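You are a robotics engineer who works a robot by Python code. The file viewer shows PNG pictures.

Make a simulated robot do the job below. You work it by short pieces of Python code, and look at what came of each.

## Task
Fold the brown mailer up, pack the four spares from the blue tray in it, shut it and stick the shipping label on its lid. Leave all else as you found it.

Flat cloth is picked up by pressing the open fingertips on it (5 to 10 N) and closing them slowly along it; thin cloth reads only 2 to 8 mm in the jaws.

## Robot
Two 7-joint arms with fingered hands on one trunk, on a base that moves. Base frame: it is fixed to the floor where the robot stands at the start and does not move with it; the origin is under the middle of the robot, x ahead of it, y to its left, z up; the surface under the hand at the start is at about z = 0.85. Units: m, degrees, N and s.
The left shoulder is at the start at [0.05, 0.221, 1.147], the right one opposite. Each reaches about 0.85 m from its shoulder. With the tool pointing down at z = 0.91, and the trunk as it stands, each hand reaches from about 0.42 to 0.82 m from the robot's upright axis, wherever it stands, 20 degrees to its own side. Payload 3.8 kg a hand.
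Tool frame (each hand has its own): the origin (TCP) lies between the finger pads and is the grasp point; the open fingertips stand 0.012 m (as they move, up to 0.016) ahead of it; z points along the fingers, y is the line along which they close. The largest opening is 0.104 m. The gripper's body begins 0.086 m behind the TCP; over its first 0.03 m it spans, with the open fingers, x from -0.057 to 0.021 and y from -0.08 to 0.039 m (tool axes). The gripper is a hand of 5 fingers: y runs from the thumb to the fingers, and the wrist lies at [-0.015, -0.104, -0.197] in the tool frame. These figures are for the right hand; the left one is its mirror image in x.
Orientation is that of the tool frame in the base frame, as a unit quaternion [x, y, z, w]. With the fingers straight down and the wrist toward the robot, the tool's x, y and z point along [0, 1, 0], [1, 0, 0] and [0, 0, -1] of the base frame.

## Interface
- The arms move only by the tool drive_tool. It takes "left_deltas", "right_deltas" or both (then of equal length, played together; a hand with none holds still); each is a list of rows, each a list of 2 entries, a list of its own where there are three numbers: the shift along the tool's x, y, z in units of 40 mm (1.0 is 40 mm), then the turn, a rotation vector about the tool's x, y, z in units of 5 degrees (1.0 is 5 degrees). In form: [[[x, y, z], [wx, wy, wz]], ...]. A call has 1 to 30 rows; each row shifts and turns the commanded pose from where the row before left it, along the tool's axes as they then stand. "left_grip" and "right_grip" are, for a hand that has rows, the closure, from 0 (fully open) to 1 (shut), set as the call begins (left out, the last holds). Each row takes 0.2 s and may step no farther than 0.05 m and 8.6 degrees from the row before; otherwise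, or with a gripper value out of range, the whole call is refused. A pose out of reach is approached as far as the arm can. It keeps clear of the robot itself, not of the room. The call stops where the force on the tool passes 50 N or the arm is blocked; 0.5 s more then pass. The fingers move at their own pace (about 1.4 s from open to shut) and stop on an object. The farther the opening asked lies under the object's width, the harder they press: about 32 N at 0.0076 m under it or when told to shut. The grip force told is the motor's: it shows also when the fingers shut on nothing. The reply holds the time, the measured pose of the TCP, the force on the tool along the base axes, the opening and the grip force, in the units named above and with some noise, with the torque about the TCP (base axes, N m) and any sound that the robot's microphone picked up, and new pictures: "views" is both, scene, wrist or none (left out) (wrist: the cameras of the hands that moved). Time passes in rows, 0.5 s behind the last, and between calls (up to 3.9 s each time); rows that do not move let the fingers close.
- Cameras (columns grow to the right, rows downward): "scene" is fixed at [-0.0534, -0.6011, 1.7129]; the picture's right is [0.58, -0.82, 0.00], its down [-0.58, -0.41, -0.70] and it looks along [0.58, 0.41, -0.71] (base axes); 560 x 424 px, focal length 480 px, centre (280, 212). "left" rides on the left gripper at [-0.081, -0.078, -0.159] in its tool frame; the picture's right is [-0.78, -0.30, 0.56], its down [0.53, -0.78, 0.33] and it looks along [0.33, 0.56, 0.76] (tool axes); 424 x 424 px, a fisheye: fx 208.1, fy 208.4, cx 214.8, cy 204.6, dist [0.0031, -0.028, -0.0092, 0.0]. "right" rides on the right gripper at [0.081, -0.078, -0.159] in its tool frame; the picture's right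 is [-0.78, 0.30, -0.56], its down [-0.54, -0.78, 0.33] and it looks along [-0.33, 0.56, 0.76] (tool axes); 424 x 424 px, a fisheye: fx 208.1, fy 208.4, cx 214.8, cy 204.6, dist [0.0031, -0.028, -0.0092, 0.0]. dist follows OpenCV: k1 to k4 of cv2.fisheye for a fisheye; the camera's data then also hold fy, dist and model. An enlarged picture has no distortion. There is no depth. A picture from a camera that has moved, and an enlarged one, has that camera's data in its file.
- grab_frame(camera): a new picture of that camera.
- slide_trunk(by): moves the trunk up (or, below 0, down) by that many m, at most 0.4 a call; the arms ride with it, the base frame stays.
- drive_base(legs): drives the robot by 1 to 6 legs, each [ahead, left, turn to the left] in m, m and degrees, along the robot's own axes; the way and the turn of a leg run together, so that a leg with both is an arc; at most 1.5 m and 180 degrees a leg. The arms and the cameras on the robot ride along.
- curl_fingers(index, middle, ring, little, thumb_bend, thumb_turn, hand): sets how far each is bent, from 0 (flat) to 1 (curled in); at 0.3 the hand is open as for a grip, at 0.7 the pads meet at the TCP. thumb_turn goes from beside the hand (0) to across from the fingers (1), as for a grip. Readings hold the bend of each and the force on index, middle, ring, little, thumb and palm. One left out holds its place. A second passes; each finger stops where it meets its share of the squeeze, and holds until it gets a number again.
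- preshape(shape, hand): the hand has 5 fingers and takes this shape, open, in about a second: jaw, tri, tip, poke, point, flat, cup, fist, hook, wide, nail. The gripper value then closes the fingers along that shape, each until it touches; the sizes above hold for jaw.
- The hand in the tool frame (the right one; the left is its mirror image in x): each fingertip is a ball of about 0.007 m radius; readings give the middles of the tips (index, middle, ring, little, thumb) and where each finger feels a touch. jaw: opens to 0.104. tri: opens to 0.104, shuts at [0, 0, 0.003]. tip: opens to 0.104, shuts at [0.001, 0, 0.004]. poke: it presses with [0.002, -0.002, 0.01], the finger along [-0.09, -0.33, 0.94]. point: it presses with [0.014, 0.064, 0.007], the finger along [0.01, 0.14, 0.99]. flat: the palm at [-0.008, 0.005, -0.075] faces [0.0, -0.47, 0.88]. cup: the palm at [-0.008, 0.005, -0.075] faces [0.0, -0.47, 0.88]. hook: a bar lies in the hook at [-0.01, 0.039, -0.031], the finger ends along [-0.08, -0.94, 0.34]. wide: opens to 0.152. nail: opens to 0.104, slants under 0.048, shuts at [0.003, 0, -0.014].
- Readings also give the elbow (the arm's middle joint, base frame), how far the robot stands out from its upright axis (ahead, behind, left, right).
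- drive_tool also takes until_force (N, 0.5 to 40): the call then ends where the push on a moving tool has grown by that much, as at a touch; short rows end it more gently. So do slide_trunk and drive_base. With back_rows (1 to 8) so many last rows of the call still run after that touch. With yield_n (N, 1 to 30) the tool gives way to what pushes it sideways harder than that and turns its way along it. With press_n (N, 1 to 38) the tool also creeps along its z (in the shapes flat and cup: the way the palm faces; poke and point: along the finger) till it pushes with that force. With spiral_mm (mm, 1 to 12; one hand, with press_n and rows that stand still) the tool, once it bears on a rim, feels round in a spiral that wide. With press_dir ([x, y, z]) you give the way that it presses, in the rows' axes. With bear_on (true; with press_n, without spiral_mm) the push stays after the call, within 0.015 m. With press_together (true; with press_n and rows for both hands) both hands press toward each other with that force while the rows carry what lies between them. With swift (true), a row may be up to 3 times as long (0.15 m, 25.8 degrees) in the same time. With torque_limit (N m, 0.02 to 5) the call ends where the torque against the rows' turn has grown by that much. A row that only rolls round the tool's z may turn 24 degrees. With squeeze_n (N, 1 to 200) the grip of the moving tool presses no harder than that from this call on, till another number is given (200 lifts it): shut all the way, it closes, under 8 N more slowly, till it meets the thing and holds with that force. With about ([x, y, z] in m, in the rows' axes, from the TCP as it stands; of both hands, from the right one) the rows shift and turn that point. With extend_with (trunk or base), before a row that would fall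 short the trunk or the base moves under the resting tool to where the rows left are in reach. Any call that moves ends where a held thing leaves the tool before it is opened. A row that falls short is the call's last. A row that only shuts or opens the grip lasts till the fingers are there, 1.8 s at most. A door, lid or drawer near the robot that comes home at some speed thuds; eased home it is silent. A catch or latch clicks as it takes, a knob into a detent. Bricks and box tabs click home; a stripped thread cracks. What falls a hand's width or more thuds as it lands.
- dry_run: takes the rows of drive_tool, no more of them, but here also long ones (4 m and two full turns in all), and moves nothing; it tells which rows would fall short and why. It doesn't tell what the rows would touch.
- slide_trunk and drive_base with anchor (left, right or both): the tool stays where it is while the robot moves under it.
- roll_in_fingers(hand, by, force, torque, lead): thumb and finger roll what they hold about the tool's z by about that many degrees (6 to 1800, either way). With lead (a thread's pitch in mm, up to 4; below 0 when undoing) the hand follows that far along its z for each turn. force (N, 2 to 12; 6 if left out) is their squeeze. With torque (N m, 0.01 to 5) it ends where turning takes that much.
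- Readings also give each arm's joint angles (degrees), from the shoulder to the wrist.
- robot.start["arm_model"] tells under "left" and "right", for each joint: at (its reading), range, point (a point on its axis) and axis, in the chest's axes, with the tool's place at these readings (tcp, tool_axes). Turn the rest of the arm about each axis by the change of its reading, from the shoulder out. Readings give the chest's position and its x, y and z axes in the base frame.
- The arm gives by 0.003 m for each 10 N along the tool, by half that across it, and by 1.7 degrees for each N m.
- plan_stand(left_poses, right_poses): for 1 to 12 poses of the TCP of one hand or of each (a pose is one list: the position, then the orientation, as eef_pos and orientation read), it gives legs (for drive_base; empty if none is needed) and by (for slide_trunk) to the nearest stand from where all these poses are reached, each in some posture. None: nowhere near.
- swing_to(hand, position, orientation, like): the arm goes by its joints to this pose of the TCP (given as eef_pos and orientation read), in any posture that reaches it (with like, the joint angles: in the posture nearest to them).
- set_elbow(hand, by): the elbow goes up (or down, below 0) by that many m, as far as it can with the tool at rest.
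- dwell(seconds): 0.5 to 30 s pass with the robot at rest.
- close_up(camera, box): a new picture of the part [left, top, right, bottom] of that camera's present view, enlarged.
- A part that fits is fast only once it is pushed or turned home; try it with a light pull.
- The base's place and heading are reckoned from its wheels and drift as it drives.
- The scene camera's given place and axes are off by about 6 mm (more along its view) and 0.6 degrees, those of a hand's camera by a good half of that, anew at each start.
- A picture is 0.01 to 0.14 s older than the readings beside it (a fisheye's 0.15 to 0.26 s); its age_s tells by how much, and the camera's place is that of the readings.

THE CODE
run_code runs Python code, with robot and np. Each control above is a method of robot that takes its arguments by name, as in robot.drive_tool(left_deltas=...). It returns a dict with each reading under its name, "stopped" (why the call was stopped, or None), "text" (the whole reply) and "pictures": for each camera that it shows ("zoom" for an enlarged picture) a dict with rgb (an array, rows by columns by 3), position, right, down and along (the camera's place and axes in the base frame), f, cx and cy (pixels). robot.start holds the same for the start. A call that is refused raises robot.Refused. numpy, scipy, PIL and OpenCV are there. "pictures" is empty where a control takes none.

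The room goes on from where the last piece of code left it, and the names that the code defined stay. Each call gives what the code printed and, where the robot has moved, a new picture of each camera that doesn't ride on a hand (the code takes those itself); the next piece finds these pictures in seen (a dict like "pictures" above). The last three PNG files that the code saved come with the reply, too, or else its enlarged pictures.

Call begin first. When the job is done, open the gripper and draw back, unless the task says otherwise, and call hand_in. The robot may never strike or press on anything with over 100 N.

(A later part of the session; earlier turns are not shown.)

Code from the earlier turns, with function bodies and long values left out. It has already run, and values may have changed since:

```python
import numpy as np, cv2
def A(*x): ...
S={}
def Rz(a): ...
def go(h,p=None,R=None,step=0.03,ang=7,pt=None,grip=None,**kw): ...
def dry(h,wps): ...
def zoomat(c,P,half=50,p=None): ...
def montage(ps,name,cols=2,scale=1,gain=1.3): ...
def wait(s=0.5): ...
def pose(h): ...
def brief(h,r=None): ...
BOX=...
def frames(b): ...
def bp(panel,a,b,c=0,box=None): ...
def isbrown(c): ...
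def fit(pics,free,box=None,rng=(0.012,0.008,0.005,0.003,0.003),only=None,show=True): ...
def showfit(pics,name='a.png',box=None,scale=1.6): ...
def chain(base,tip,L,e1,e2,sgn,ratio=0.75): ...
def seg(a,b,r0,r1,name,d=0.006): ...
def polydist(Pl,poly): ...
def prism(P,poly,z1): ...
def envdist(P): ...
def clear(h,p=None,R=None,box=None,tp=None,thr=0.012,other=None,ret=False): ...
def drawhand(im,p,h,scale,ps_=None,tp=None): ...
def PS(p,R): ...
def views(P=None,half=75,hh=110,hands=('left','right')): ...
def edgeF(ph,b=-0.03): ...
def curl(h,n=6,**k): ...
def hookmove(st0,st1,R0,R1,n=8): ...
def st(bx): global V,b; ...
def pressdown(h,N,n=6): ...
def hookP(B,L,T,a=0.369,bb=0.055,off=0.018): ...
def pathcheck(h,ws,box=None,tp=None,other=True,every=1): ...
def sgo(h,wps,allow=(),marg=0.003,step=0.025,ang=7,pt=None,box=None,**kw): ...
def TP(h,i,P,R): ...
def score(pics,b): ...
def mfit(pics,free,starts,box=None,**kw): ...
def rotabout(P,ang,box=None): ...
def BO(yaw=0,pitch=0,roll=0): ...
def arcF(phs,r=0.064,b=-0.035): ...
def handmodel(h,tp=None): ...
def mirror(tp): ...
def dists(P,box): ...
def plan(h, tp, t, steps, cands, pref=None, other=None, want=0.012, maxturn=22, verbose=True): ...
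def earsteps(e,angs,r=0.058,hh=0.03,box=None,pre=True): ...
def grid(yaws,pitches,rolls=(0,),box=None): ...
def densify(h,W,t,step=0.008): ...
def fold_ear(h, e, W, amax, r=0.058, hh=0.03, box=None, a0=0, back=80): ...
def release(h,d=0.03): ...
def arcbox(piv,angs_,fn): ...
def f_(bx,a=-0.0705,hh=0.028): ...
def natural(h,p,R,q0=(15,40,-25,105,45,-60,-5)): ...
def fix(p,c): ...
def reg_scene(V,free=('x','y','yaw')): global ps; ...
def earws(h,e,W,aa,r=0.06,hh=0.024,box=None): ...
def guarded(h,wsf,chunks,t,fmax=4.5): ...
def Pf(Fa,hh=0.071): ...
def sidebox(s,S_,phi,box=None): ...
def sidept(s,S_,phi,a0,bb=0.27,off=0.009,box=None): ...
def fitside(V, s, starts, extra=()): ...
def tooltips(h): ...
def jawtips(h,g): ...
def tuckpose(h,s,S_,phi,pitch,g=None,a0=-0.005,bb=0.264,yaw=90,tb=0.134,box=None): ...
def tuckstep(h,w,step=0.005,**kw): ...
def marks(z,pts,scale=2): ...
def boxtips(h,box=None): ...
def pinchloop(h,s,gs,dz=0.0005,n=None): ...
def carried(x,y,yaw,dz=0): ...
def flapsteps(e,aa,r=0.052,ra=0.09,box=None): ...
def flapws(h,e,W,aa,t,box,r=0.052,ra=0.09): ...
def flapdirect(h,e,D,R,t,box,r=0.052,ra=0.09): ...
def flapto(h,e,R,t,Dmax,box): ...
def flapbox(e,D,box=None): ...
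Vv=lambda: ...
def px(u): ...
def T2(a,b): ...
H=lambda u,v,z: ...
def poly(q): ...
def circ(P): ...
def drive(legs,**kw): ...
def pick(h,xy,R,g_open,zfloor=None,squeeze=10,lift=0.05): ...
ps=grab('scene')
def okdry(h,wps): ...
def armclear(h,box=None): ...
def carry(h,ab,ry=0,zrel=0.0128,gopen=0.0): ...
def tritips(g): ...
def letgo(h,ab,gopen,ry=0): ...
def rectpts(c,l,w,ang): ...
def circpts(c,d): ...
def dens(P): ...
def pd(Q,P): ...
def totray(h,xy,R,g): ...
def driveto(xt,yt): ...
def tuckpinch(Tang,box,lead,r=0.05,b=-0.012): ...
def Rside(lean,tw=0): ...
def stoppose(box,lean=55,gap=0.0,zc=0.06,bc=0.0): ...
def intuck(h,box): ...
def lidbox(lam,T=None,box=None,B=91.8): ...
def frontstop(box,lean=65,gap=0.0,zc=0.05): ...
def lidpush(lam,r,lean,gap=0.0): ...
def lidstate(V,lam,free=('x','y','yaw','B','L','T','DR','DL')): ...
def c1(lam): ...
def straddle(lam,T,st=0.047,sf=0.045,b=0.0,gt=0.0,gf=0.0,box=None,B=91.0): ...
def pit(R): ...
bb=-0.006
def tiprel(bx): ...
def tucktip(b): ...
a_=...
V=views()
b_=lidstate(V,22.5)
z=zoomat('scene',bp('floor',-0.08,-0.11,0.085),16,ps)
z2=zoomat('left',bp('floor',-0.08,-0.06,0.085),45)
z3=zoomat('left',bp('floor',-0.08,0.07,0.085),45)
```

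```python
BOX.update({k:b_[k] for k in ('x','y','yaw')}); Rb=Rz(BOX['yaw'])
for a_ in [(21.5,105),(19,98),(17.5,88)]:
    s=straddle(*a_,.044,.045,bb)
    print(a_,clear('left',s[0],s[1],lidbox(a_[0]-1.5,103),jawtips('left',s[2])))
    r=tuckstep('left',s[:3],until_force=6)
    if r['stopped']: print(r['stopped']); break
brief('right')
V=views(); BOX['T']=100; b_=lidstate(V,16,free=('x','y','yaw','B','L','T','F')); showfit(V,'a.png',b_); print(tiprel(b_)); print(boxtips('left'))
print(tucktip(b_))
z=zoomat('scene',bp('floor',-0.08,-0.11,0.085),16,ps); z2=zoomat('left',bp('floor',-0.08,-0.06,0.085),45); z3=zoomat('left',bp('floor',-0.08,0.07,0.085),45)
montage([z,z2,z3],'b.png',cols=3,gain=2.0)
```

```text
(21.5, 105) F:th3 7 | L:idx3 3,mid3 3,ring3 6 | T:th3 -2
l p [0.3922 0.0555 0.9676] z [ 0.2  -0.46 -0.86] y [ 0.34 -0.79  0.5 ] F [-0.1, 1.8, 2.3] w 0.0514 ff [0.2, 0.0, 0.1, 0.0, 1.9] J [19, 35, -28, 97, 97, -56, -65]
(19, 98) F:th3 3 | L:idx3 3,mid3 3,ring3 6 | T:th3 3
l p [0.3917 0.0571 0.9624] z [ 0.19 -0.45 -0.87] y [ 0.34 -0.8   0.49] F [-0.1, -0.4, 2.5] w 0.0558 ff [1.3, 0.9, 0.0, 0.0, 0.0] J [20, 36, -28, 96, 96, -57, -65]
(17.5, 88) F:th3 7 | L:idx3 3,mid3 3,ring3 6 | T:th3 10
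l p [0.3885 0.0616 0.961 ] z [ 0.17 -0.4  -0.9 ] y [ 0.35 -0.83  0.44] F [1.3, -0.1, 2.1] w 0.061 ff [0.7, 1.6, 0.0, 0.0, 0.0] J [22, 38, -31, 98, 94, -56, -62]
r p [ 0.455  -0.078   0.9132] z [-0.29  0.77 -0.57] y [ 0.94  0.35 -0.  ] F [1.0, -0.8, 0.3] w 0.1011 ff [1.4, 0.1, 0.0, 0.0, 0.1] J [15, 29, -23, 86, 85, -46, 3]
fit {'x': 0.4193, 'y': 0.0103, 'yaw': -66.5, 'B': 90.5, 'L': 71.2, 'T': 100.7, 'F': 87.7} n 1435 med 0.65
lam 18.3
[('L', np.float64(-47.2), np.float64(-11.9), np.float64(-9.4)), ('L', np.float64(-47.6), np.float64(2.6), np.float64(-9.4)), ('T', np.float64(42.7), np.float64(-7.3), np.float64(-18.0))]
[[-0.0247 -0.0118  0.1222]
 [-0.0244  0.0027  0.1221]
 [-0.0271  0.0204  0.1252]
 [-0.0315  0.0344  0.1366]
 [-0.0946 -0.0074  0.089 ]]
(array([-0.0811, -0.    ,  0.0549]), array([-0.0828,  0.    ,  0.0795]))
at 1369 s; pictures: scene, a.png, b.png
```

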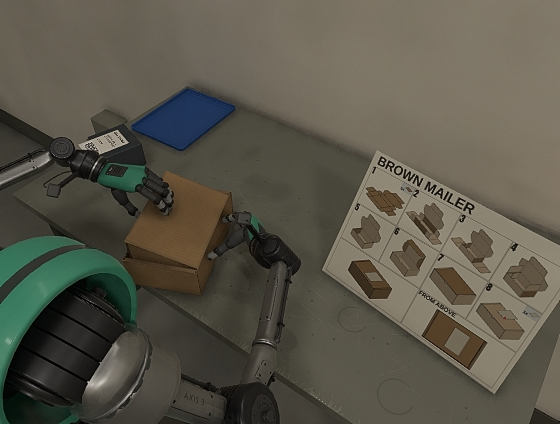

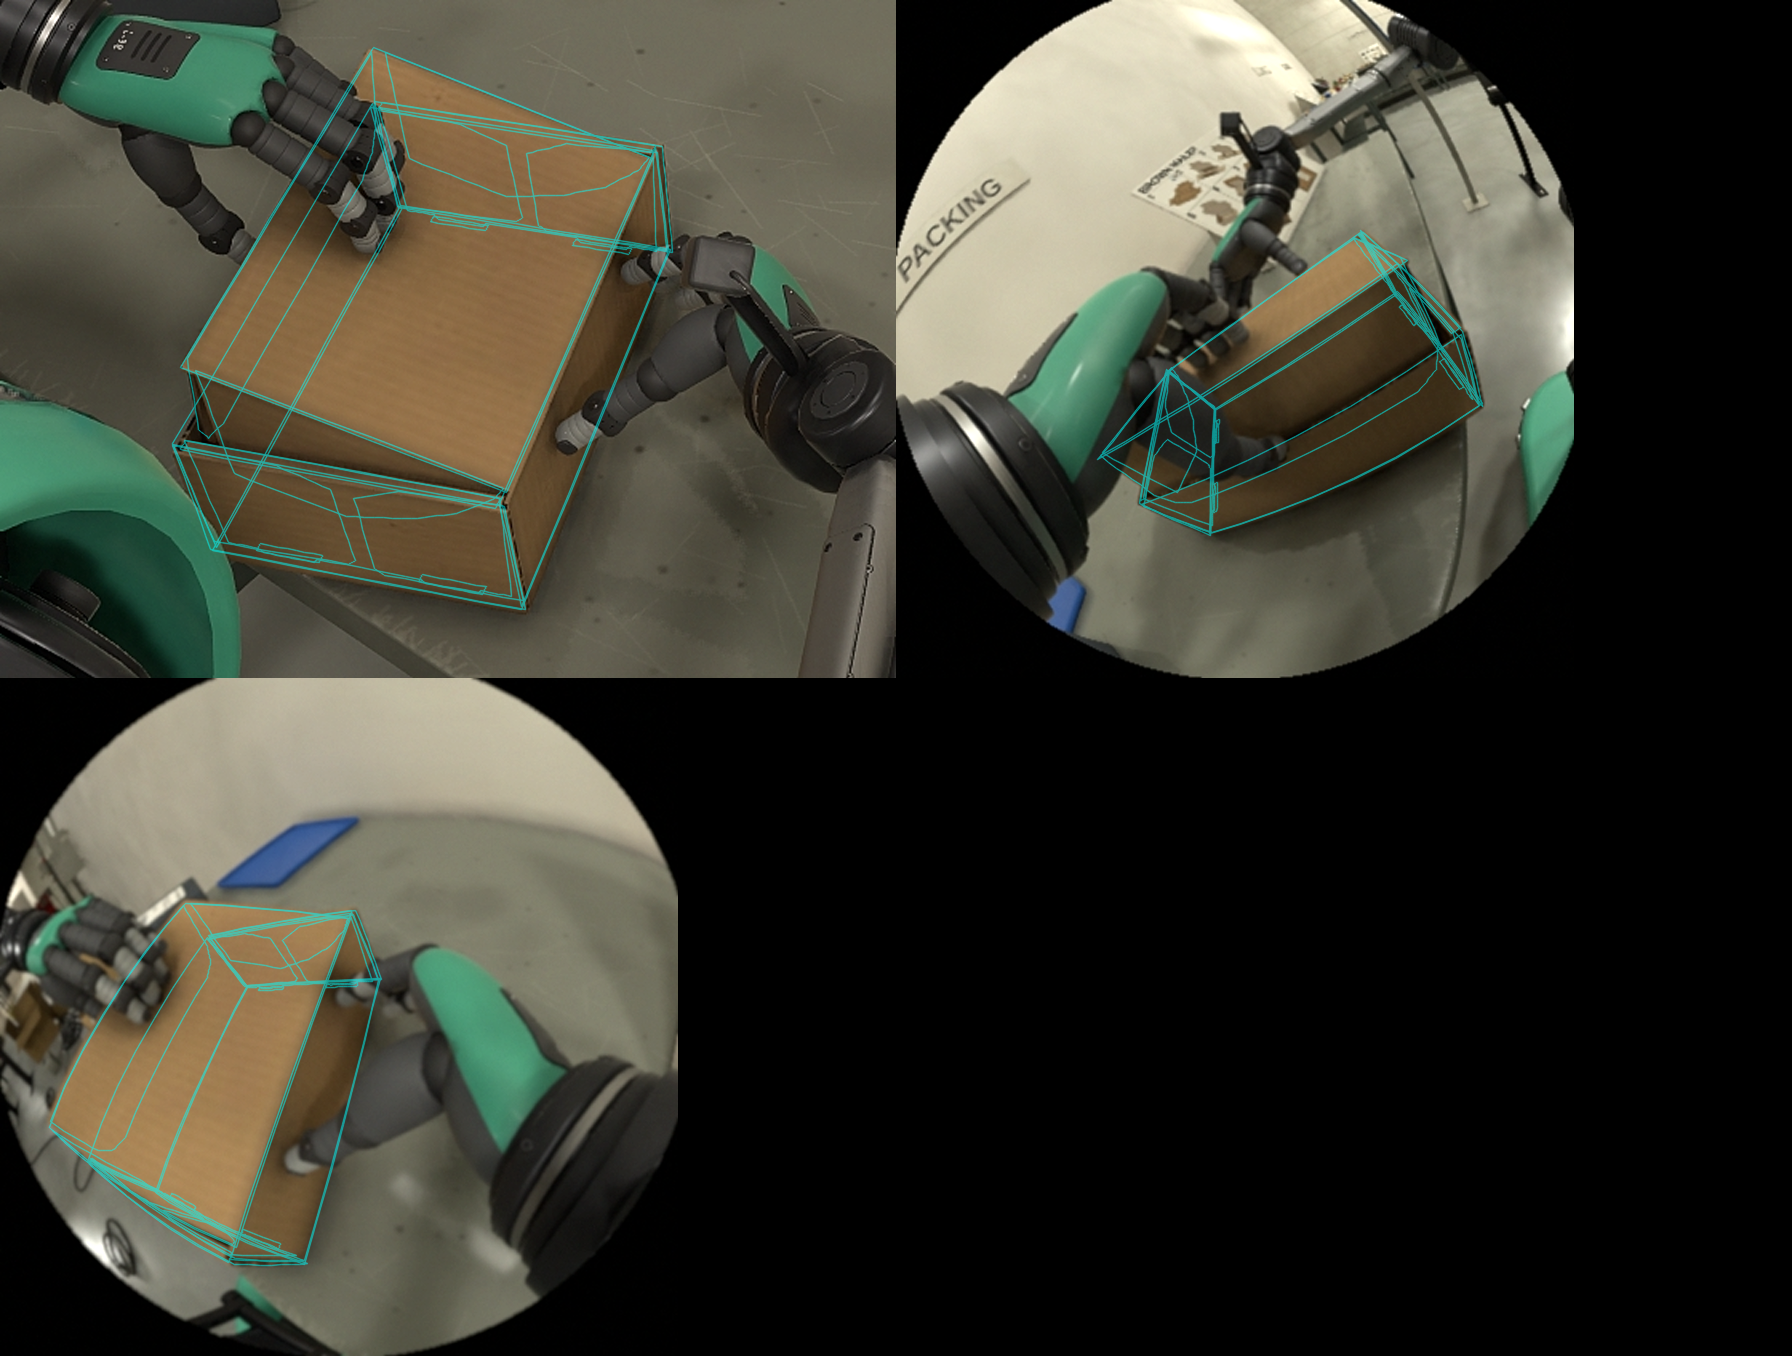

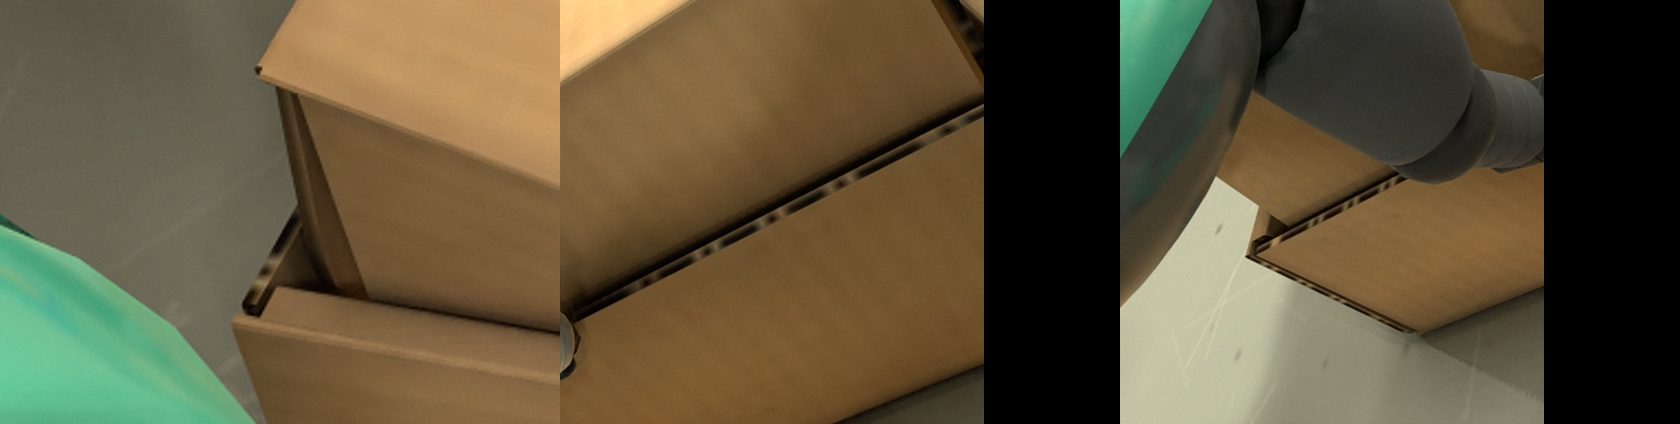

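```python
BOX.update({k:b_[k] for k in ('x','y','yaw','F')}); Rb=Rz(BOX['yaw'])
print([k for k in S if k.startswith('left')])
print(S.get('left_finger bends'), S.get('left_bend'))
curl('left',thumb_bend=0.3)
print(boxtips('left'))
pL0,RL0=pose('left'); lam0=18.3
def follow(lam): return pL0+bp('L',0.272,0,-0.0094,lidbox(lam,B=90.6))-bp('L',0.272,0,-0.0094,lidbox(lam0,B=90.6)),RL0
for lam in (14,9,4,0,-2):
    print(lam,clear('left',*follow(lam),lidbox(lam,91,B=90.6)))
print(dry('left',[follow(l) for l in (14,9,4,0,-2)]))
```

```text
['left_eef_pos', 'left_orientation', 'left_force', 'left_wrist_torque', 'left_grip_width', 'left_grip_force', 'left_shape', 'left_bend', 'left_finger forces', 'left_fingertips', 'left_joint angles', 'left_elbow', "left joints allow a turn about the tool's z of", 'left_mean force', 'left_touch', 'left_still pressing with']
None [0.46, 0.45, 0.47, 0.46, 0.47, 1.0]
[[-0.0232 -0.0129  0.1212]
 [-0.0224  0.0026  0.1222]
 [-0.0251  0.0203  0.1252]
 [-0.0294  0.0344  0.1366]
 [-0.1124 -0.0034  0.0818]]
14 L:idx3 -2,mid3 0,ring3 2,lit3 12
9 L:idx3 -2,mid3 0,ring3 2
4 L:idx3 -2,mid3 0,ring3 2
0 L:idx3 -2,mid3 -1,ring3 2
-2 L:idx3 -2,mid3 -1,ring3 3
every row is in reach
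left fingertips at the last pose, as now bent (base frame): [[0.396, 0.036, 0.935], [0.411, 0.041, 0.935], [0.425, 0.05, 0.939], [0.438, 0.059, 0.95], [0.369, 0.12, 0.895]]
at 1371 s; pictures: scene
```

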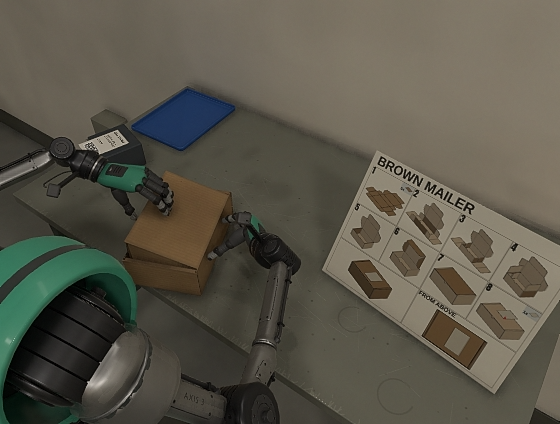

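```python
for lam in (14,9,4):
    r=go('left',*follow(lam),step=0.004,until_force=7)
    if r['stopped']: print(r['stopped']); break
brief('right')
V=views(); BOX['T']=93; b_=lidstate(V,lam,free=('x','y','yaw','B','L','F')); showfit(V,'a.png',b_); print(boxtips('left'))
z=zoomat('scene',bp('floor',-0.08,-0.11,0.085),16,ps); z2=zoomat('left',bp('floor',-0.08,-0.06,0.085),45); z3=zoomat('left',bp('floor',-0.08,0.07,0.085),45)
montage([z,z2,z3],'b.png',cols=3,gain=2.0)
```

```text
l p [0.3883 0.0641 0.9527] z [ 0.17 -0.4  -0.9 ] y [ 0.35 -0.83  0.44] F [-0.4, -1.6, 1.9] w 0.0829 ff [0.7, 1.4, 0.0, 0.0, 0.1] J [21, 38, -31, 97, 95, -56, -63]
l p [0.3872 0.0673 0.9439] z [ 0.17 -0.4  -0.9 ] y [ 0.35 -0.83  0.44] F [0.7, -0.3, 1.0] w 0.0829 ff [0.4, 1.6, 0.1, 0.1, 0.0] J [20, 37, -31, 96, 95, -56, -65]
l p [0.3873 0.0686 0.9332] z [ 0.17 -0.4  -0.9 ] y [ 0.35 -0.83  0.44] F [-0.2, -0.4, 1.7] w 0.082 ff [0.1, 2.0, 0.1, 0.0, 0.0] J [20, 37, -31, 94, 96, -56, -67]
r p [ 0.4552 -0.0769  0.9138] z [-0.29  0.77 -0.58] y [ 0.94  0.35 -0.  ] F [-0.3, 0.3, 0.6] w 0.1028 ff [0.1, 0.0, 0.0, 0.0, 0.1] J [15, 29, -23, 86, 85, -47, 3]
fit {'x': 0.4192, 'y': 0.0099, 'yaw': -66.6, 'B': 91.1, 'L': 85.9, 'F': 87.5} n 1673 med 0.65
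lam 3.1
[[-0.0315 -0.0121  0.0935]
 [-0.0297  0.0052  0.0939]
 [-0.032   0.022   0.0974]
 [-0.0363  0.036   0.1088]
 [-0.1193 -0.0017  0.0539]]
at 1374 s; pictures: scene, a.png, b.png
```

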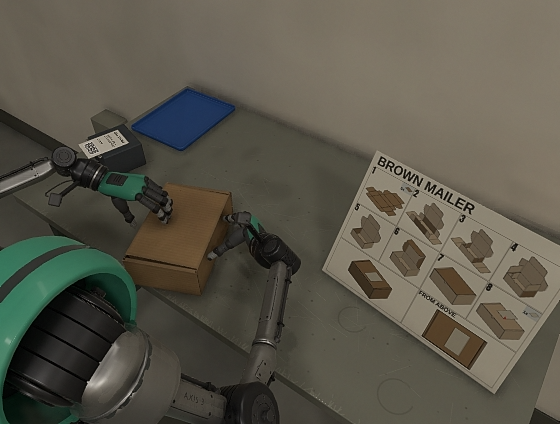

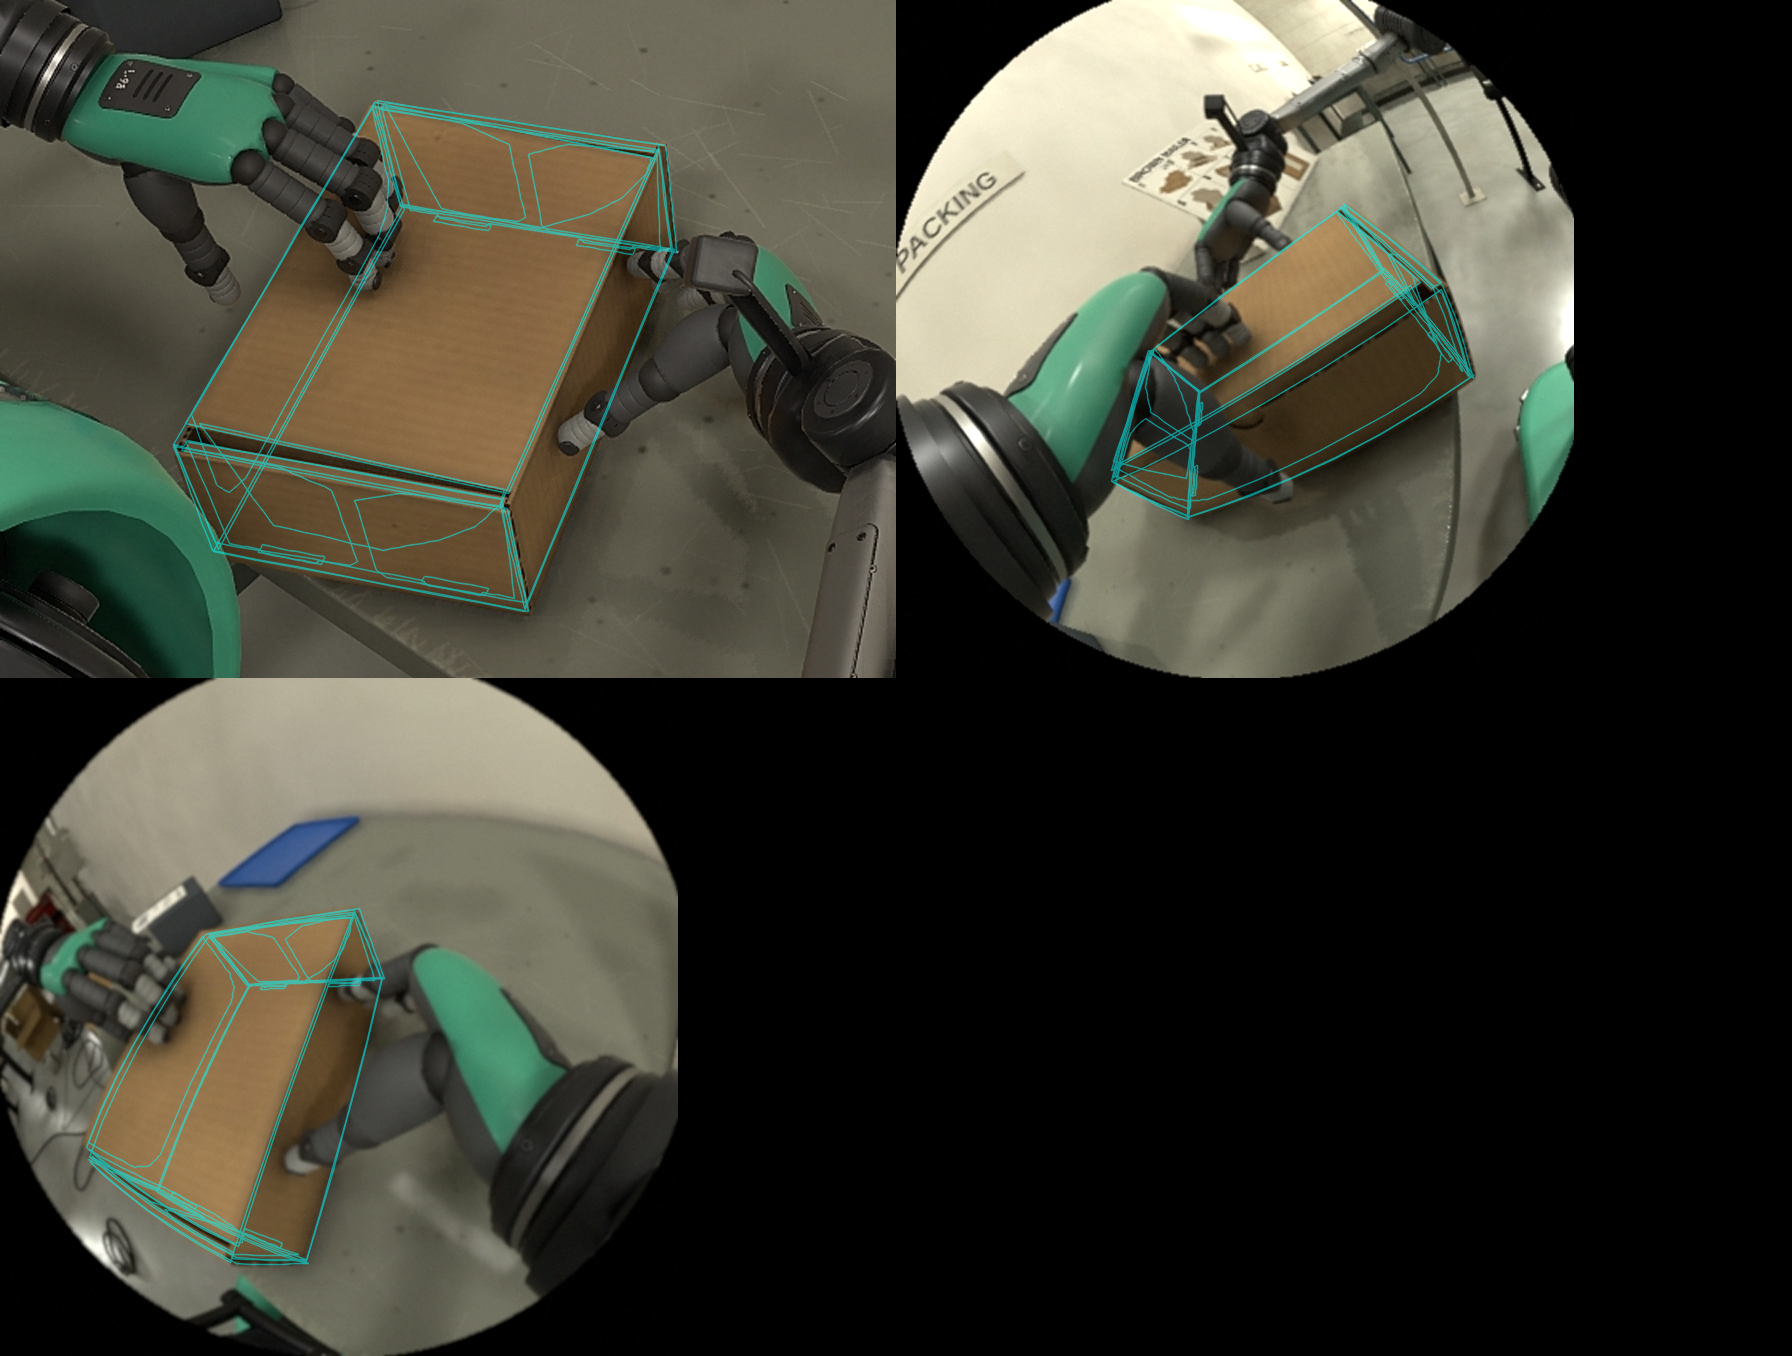

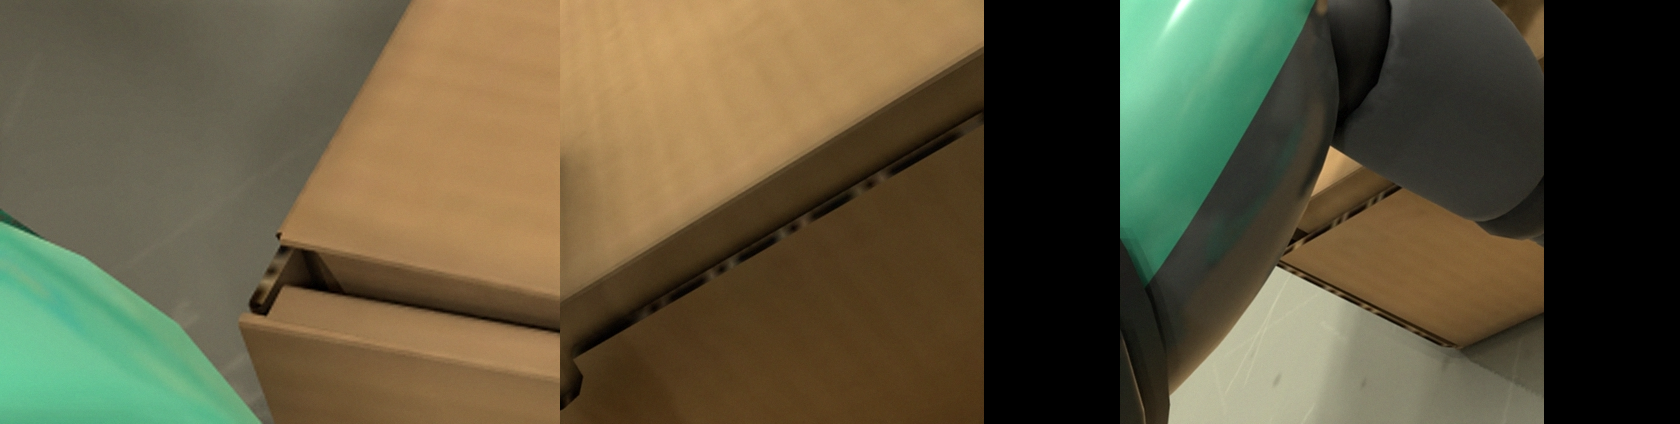

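```python
for lam in (1,-0.5,-2):
    r=go('left',*follow(lam),step=0.002,until_force=5)
    print([l for l in r['text'].split('\n') if 'sound' in l.lower() or 'click' in l.lower()])
    if r['stopped']: print(r['stopped']); break
V=views(); BOX['T']=90; b_=lidstate(V,lam,free=('x','y','yaw','B','L','F')); showfit(V,'a.png',b_); print(boxtips('left'))
z=zoomat('scene',bp('floor',-0.08,-0.11,0.085),16,ps); z2=zoomat('left',bp('floor',-0.08,-0.06,0.085),45); z3=zoomat('left',bp('floor',-0.08,0.07,0.085),45)
montage([z,z2,z3],'b.png',cols=3,gain=2.0); brief('left')
```

```text
l p [0.3884 0.0693 0.929 ] z [ 0.17 -0.4  -0.9 ] y [ 0.35 -0.83  0.44] F [0.5, -0.4, 2.7] w 0.0824 ff [0.2, 2.7, 0.0, 0.1, 0.1] J [19, 36, -31, 93, 96, -56, -68]
[]
l p [0.3869 0.0688 0.9252] z [ 0.17 -0.4  -0.9 ] y [ 0.35 -0.83  0.44] F [-0.2, -0.3, 1.7] w 0.0824 ff [0.1, 1.9, 0.0, 0.0, 0.0] J [19, 36, -31, 93, 96, -56, -68]
[]
l p [0.387  0.0703 0.9244] z [ 0.18 -0.4  -0.9 ] y [ 0.35 -0.83  0.44] F [0.2, 0.1, 6.2] w 0.0821 ff [0.5, 4.7, 0.0, 0.1, 0.0] J [19, 36, -31, 92, 96, -56, -69]
[]
fit {'x': 0.4189, 'y': 0.0102, 'yaw': -66.5, 'B': 90.7, 'L': 90.4, 'F': 88.6} n 1757 med 0.68
lam -1.0
[[-0.0332 -0.0117  0.0848]
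 [-0.03    0.0058  0.0855]
 [-0.0337  0.0224  0.0887]
 [-0.0381  0.0364  0.1002]
 [-0.1209 -0.0013  0.045 ]]
l p [0.387  0.0703 0.9244] z [ 0.18 -0.4  -0.9 ] y [ 0.35 -0.83  0.44] F [0.2, 0.1, 6.2] w 0.0821 ff [0.5, 4.7, 0.0, 0.1, 0.0] J [19, 36, -31, 92, 96, -56, -69]
at 1377 s; pictures: scene, a.png, b.png
```

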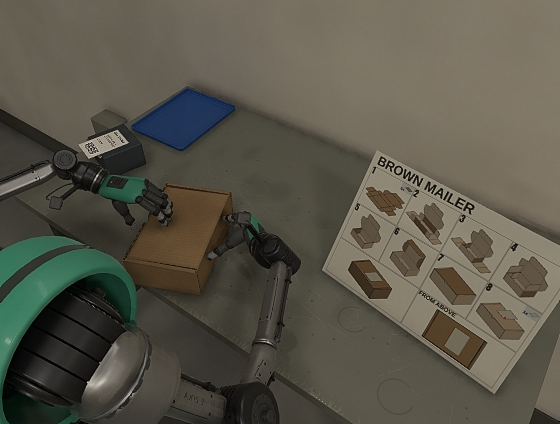

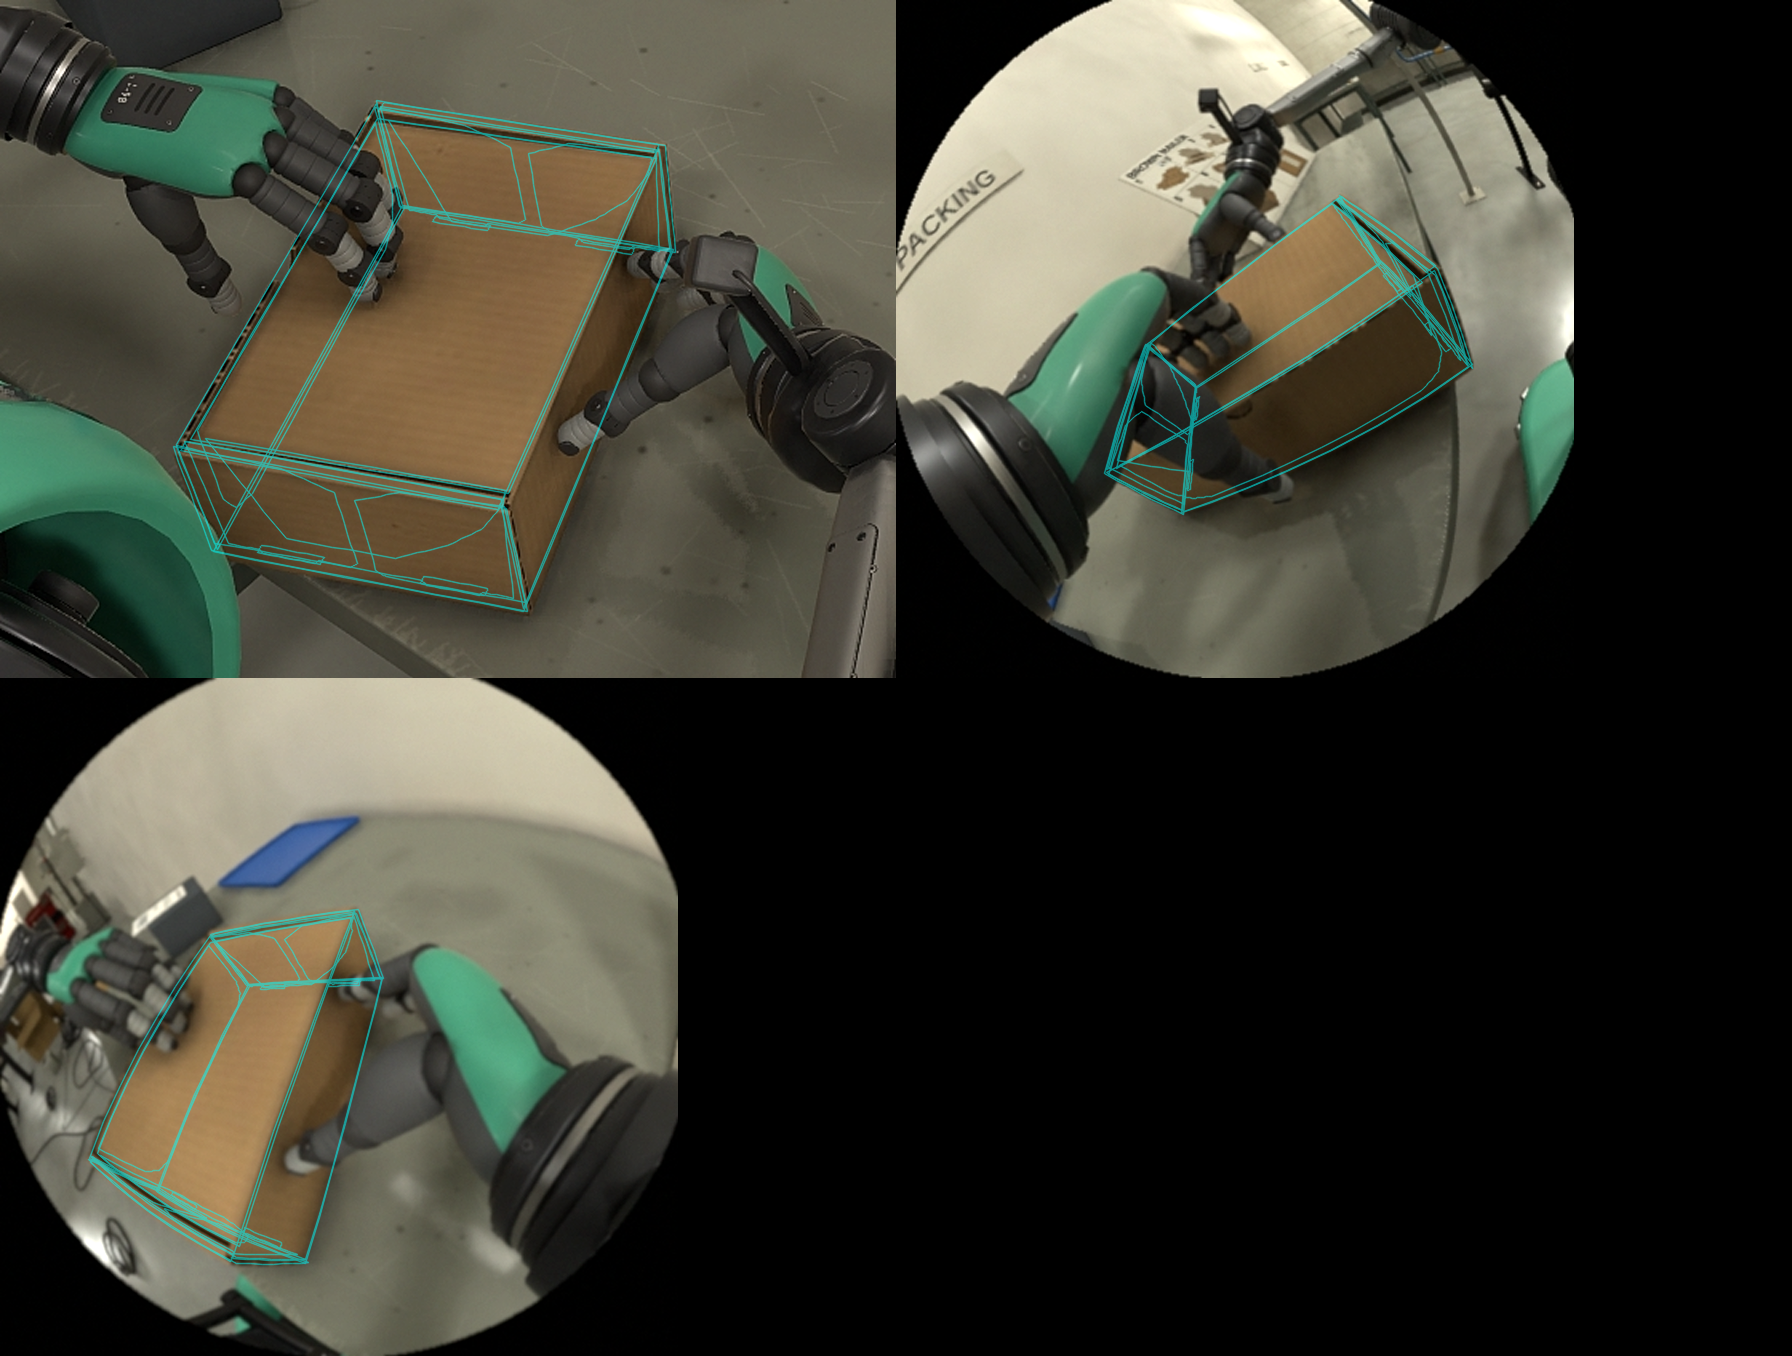

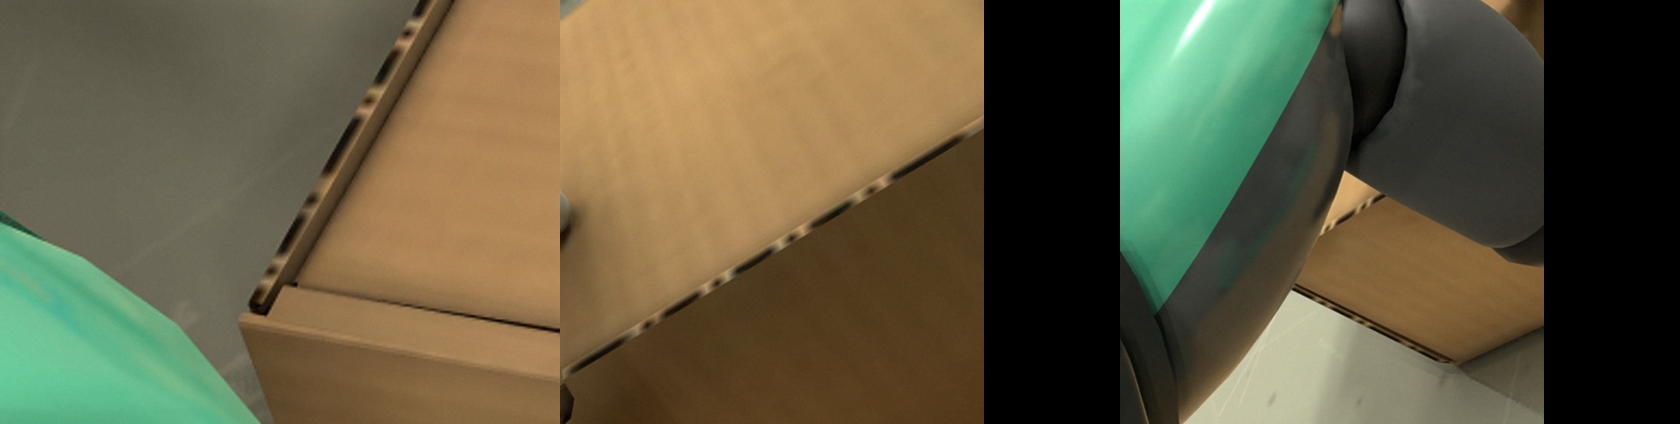

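```python
wait(20); brief('left')
for lam in (0,2,5,10):
    r=go('left',*follow(lam),step=0.002)
wait(3); brief('left')
V=views(); b_=lidstate(V,0,free=('x','y','yaw','B','L','F')); showfit(V,'a.png',b_); print(boxtips('left'))
z=zoomat('scene',bp('floor',-0.08,-0.11,0.085),16,ps); z2=zoomat('left',bp('floor',-0.08,-0.06,0.085),45); z3=zoomat('left',bp('floor',-0.08,0.07,0.085),45)
montage([z,z2,z3],'b.png',cols=3,gain=2.0)
```

```text
l p [0.3869 0.0703 0.9243] z [ 0.18 -0.41 -0.9 ] y [ 0.35 -0.82  0.44] F [0.2, 0.7, 5.1] w 0.0821 ff [0.4, 4.5, 0.0, 0.0, 0.1] J [19, 36, -31, 92, 96, -56, -69]
l p [0.3854 0.0689 0.9249] z [ 0.17 -0.4  -0.9 ] y [ 0.36 -0.83  0.44] F [-0.9, -0.8, -0.7] w 0.0822 ff [0.1, 0.1, 0.1, 0.0, 0.0] J [19, 36, -31, 93, 96, -56, -68]
l p [0.388  0.0702 0.9299] z [ 0.17 -0.4  -0.9 ] y [ 0.35 -0.83  0.44] F [0.1, -0.3, 0.0] w 0.0821 ff [0.1, 0.0, 0.0, 0.0, 0.1] J [20, 36, -31, 93, 96, -56, -67]
l p [0.3878 0.0684 0.935 ] z [ 0.17 -0.4  -0.9 ] y [ 0.35 -0.83  0.44] F [0.0, 0.8, -0.1] w 0.0821 ff [0.0, 0.0, 0.0, 0.0, 0.1] J [20, 37, -31, 94, 95, -56, -66]
l p [0.3892 0.0669 0.9465] z [ 0.18 -0.4  -0.9 ] y [ 0.36 -0.82  0.43] F [0.1, 0.2, -0.2] w 0.0821 ff [0.0, 0.0, 0.0, 0.0, 0.1] J [20, 37, -30, 96, 95, -56, -64]
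l p [0.389  0.0669 0.9464] z [ 0.18 -0.4  -0.9 ] y [ 0.36 -0.82  0.44] F [-0.4, 0.5, 0.2] w 0.0821 ff [0.1, 0.0, 0.0, 0.0, 0.1] J [20, 37, -30, 96, 95, -56, -64]
fit {'x': 0.4195, 'y': 0.0095, 'yaw': -66.6, 'B': 91.6, 'L': 89.2, 'F': 88.5} n 1834 med 0.72
lam -0.8
[[-0.0292 -0.0109  0.1066]
 [-0.0292  0.0059  0.1062]
 [-0.03    0.0232  0.1104]
 [-0.0343  0.0372  0.1219]
 [-0.1172 -0.0013  0.0672]]
at 1404 s; pictures: scene, a.png, b.png
```

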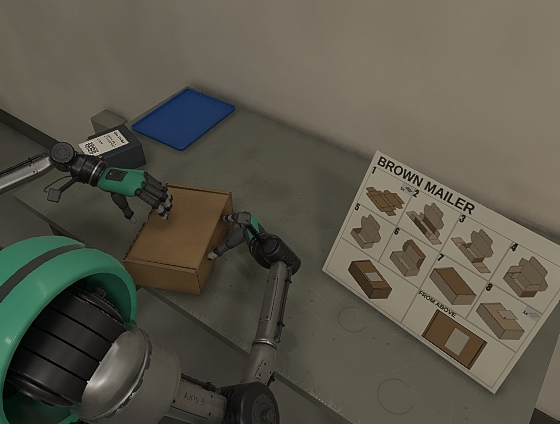

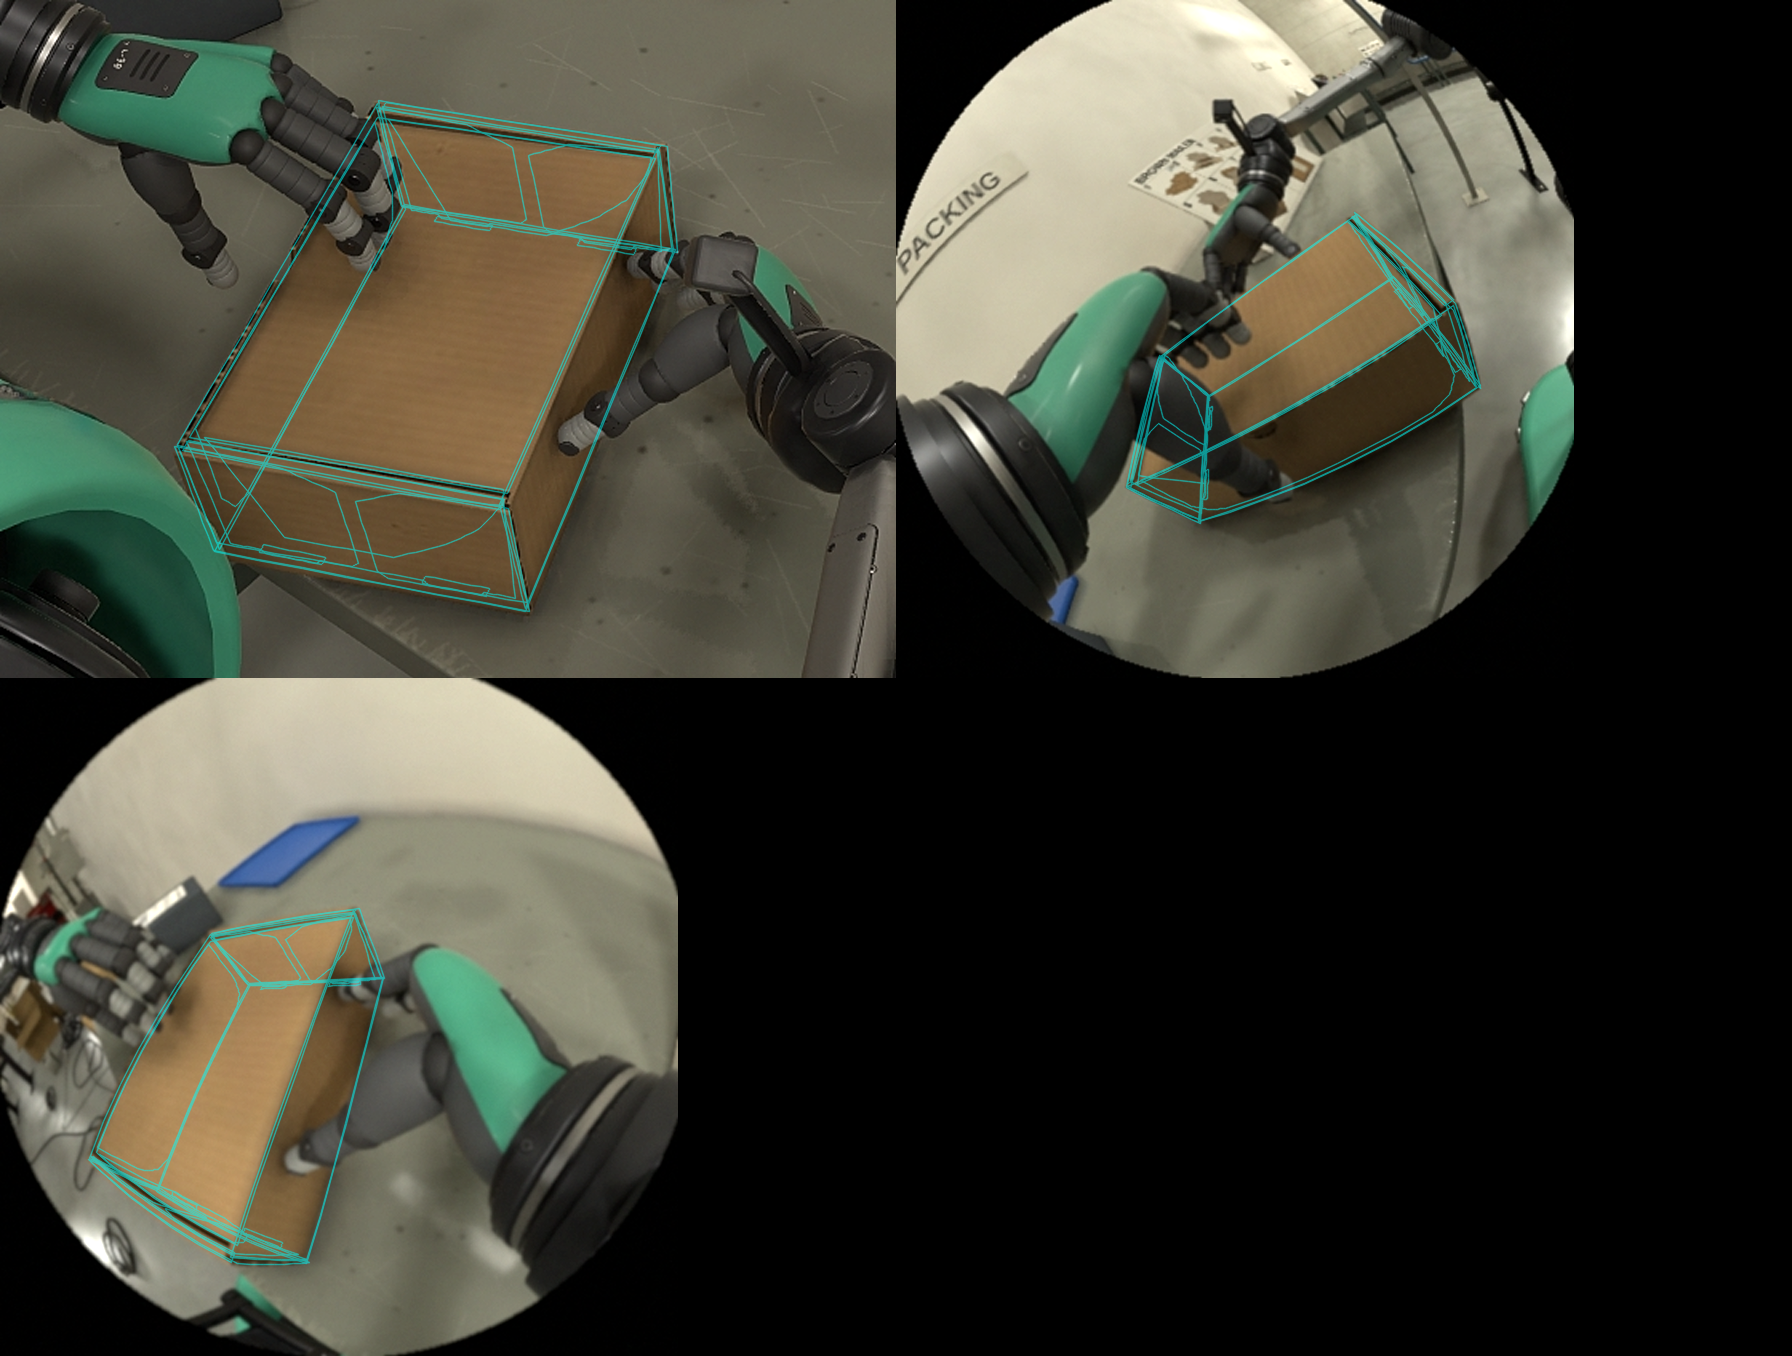

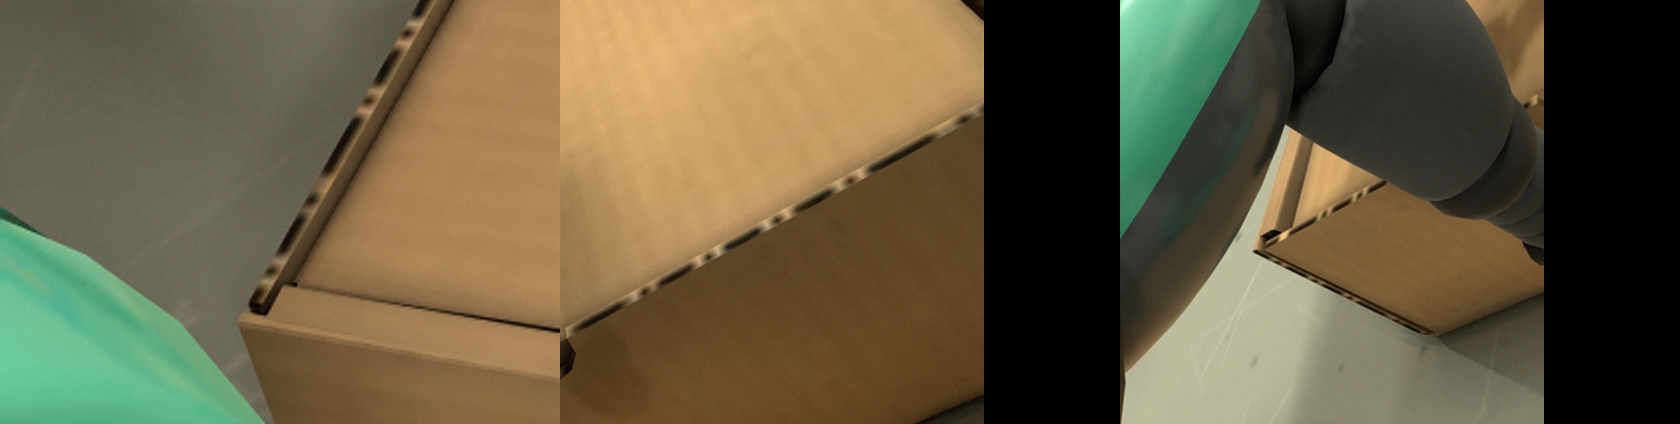

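```python
BOX.update({k:b_[k] for k in ('x','y','yaw','B','L','F')}); BOX['T']=90; BOX['DL']=BOX['DR']=89; Rb=Rz(BOX['yaw'])
p,R=pose('left'); w=[(p+A(0,0,0.09),R)]; okdry('left',w); sgo('left',w)
p,R=pose('right'); w=[(p+Rb@A(0.04,0,0.01),R),(p+Rb@A(0.05,0,0.12),R)]; okdry('right',w); sgo('right',w,allow=('B','L'))
z1=robot.close_up(camera='scene',box=[405,283,505,375])['pictures']['zoom']
z2=robot.close_up(camera='scene',box=[465,280,550,350])['pictures']['zoom']
z3=robot.close_up(camera='scene',box=[335,245,410,310])['pictures']['zoom']
z4=robot.close_up(camera='scene',box=[65,105,160,180])['pictures']['zoom']
montage([z1,z2,z3,z4],'b.png',cols=2,scale=1.6,gain=1.6)
```

```text
l p [0.3866 0.0695 1.0372] z [ 0.18 -0.4  -0.9 ] y [ 0.36 -0.82  0.43] F [-0.8, -0.1, 0.1] w 0.0821 ff [0.0, 0.0, 0.1, 0.0, 0.2] J [26, 42, -28, 106, 94, -60, -50]
r p [ 0.4737 -0.1229  1.0323] z [-0.29  0.77 -0.58] y [ 0.94  0.35 -0.  ] F [0.4, 0.5, 0.0] w 0.1028 ff [0.0, 0.0, 0.0, 0.0, 0.0] J [20, 40, -18, 97, 88, -55, 17]
at 1407 s; pictures: scene, b.png
```

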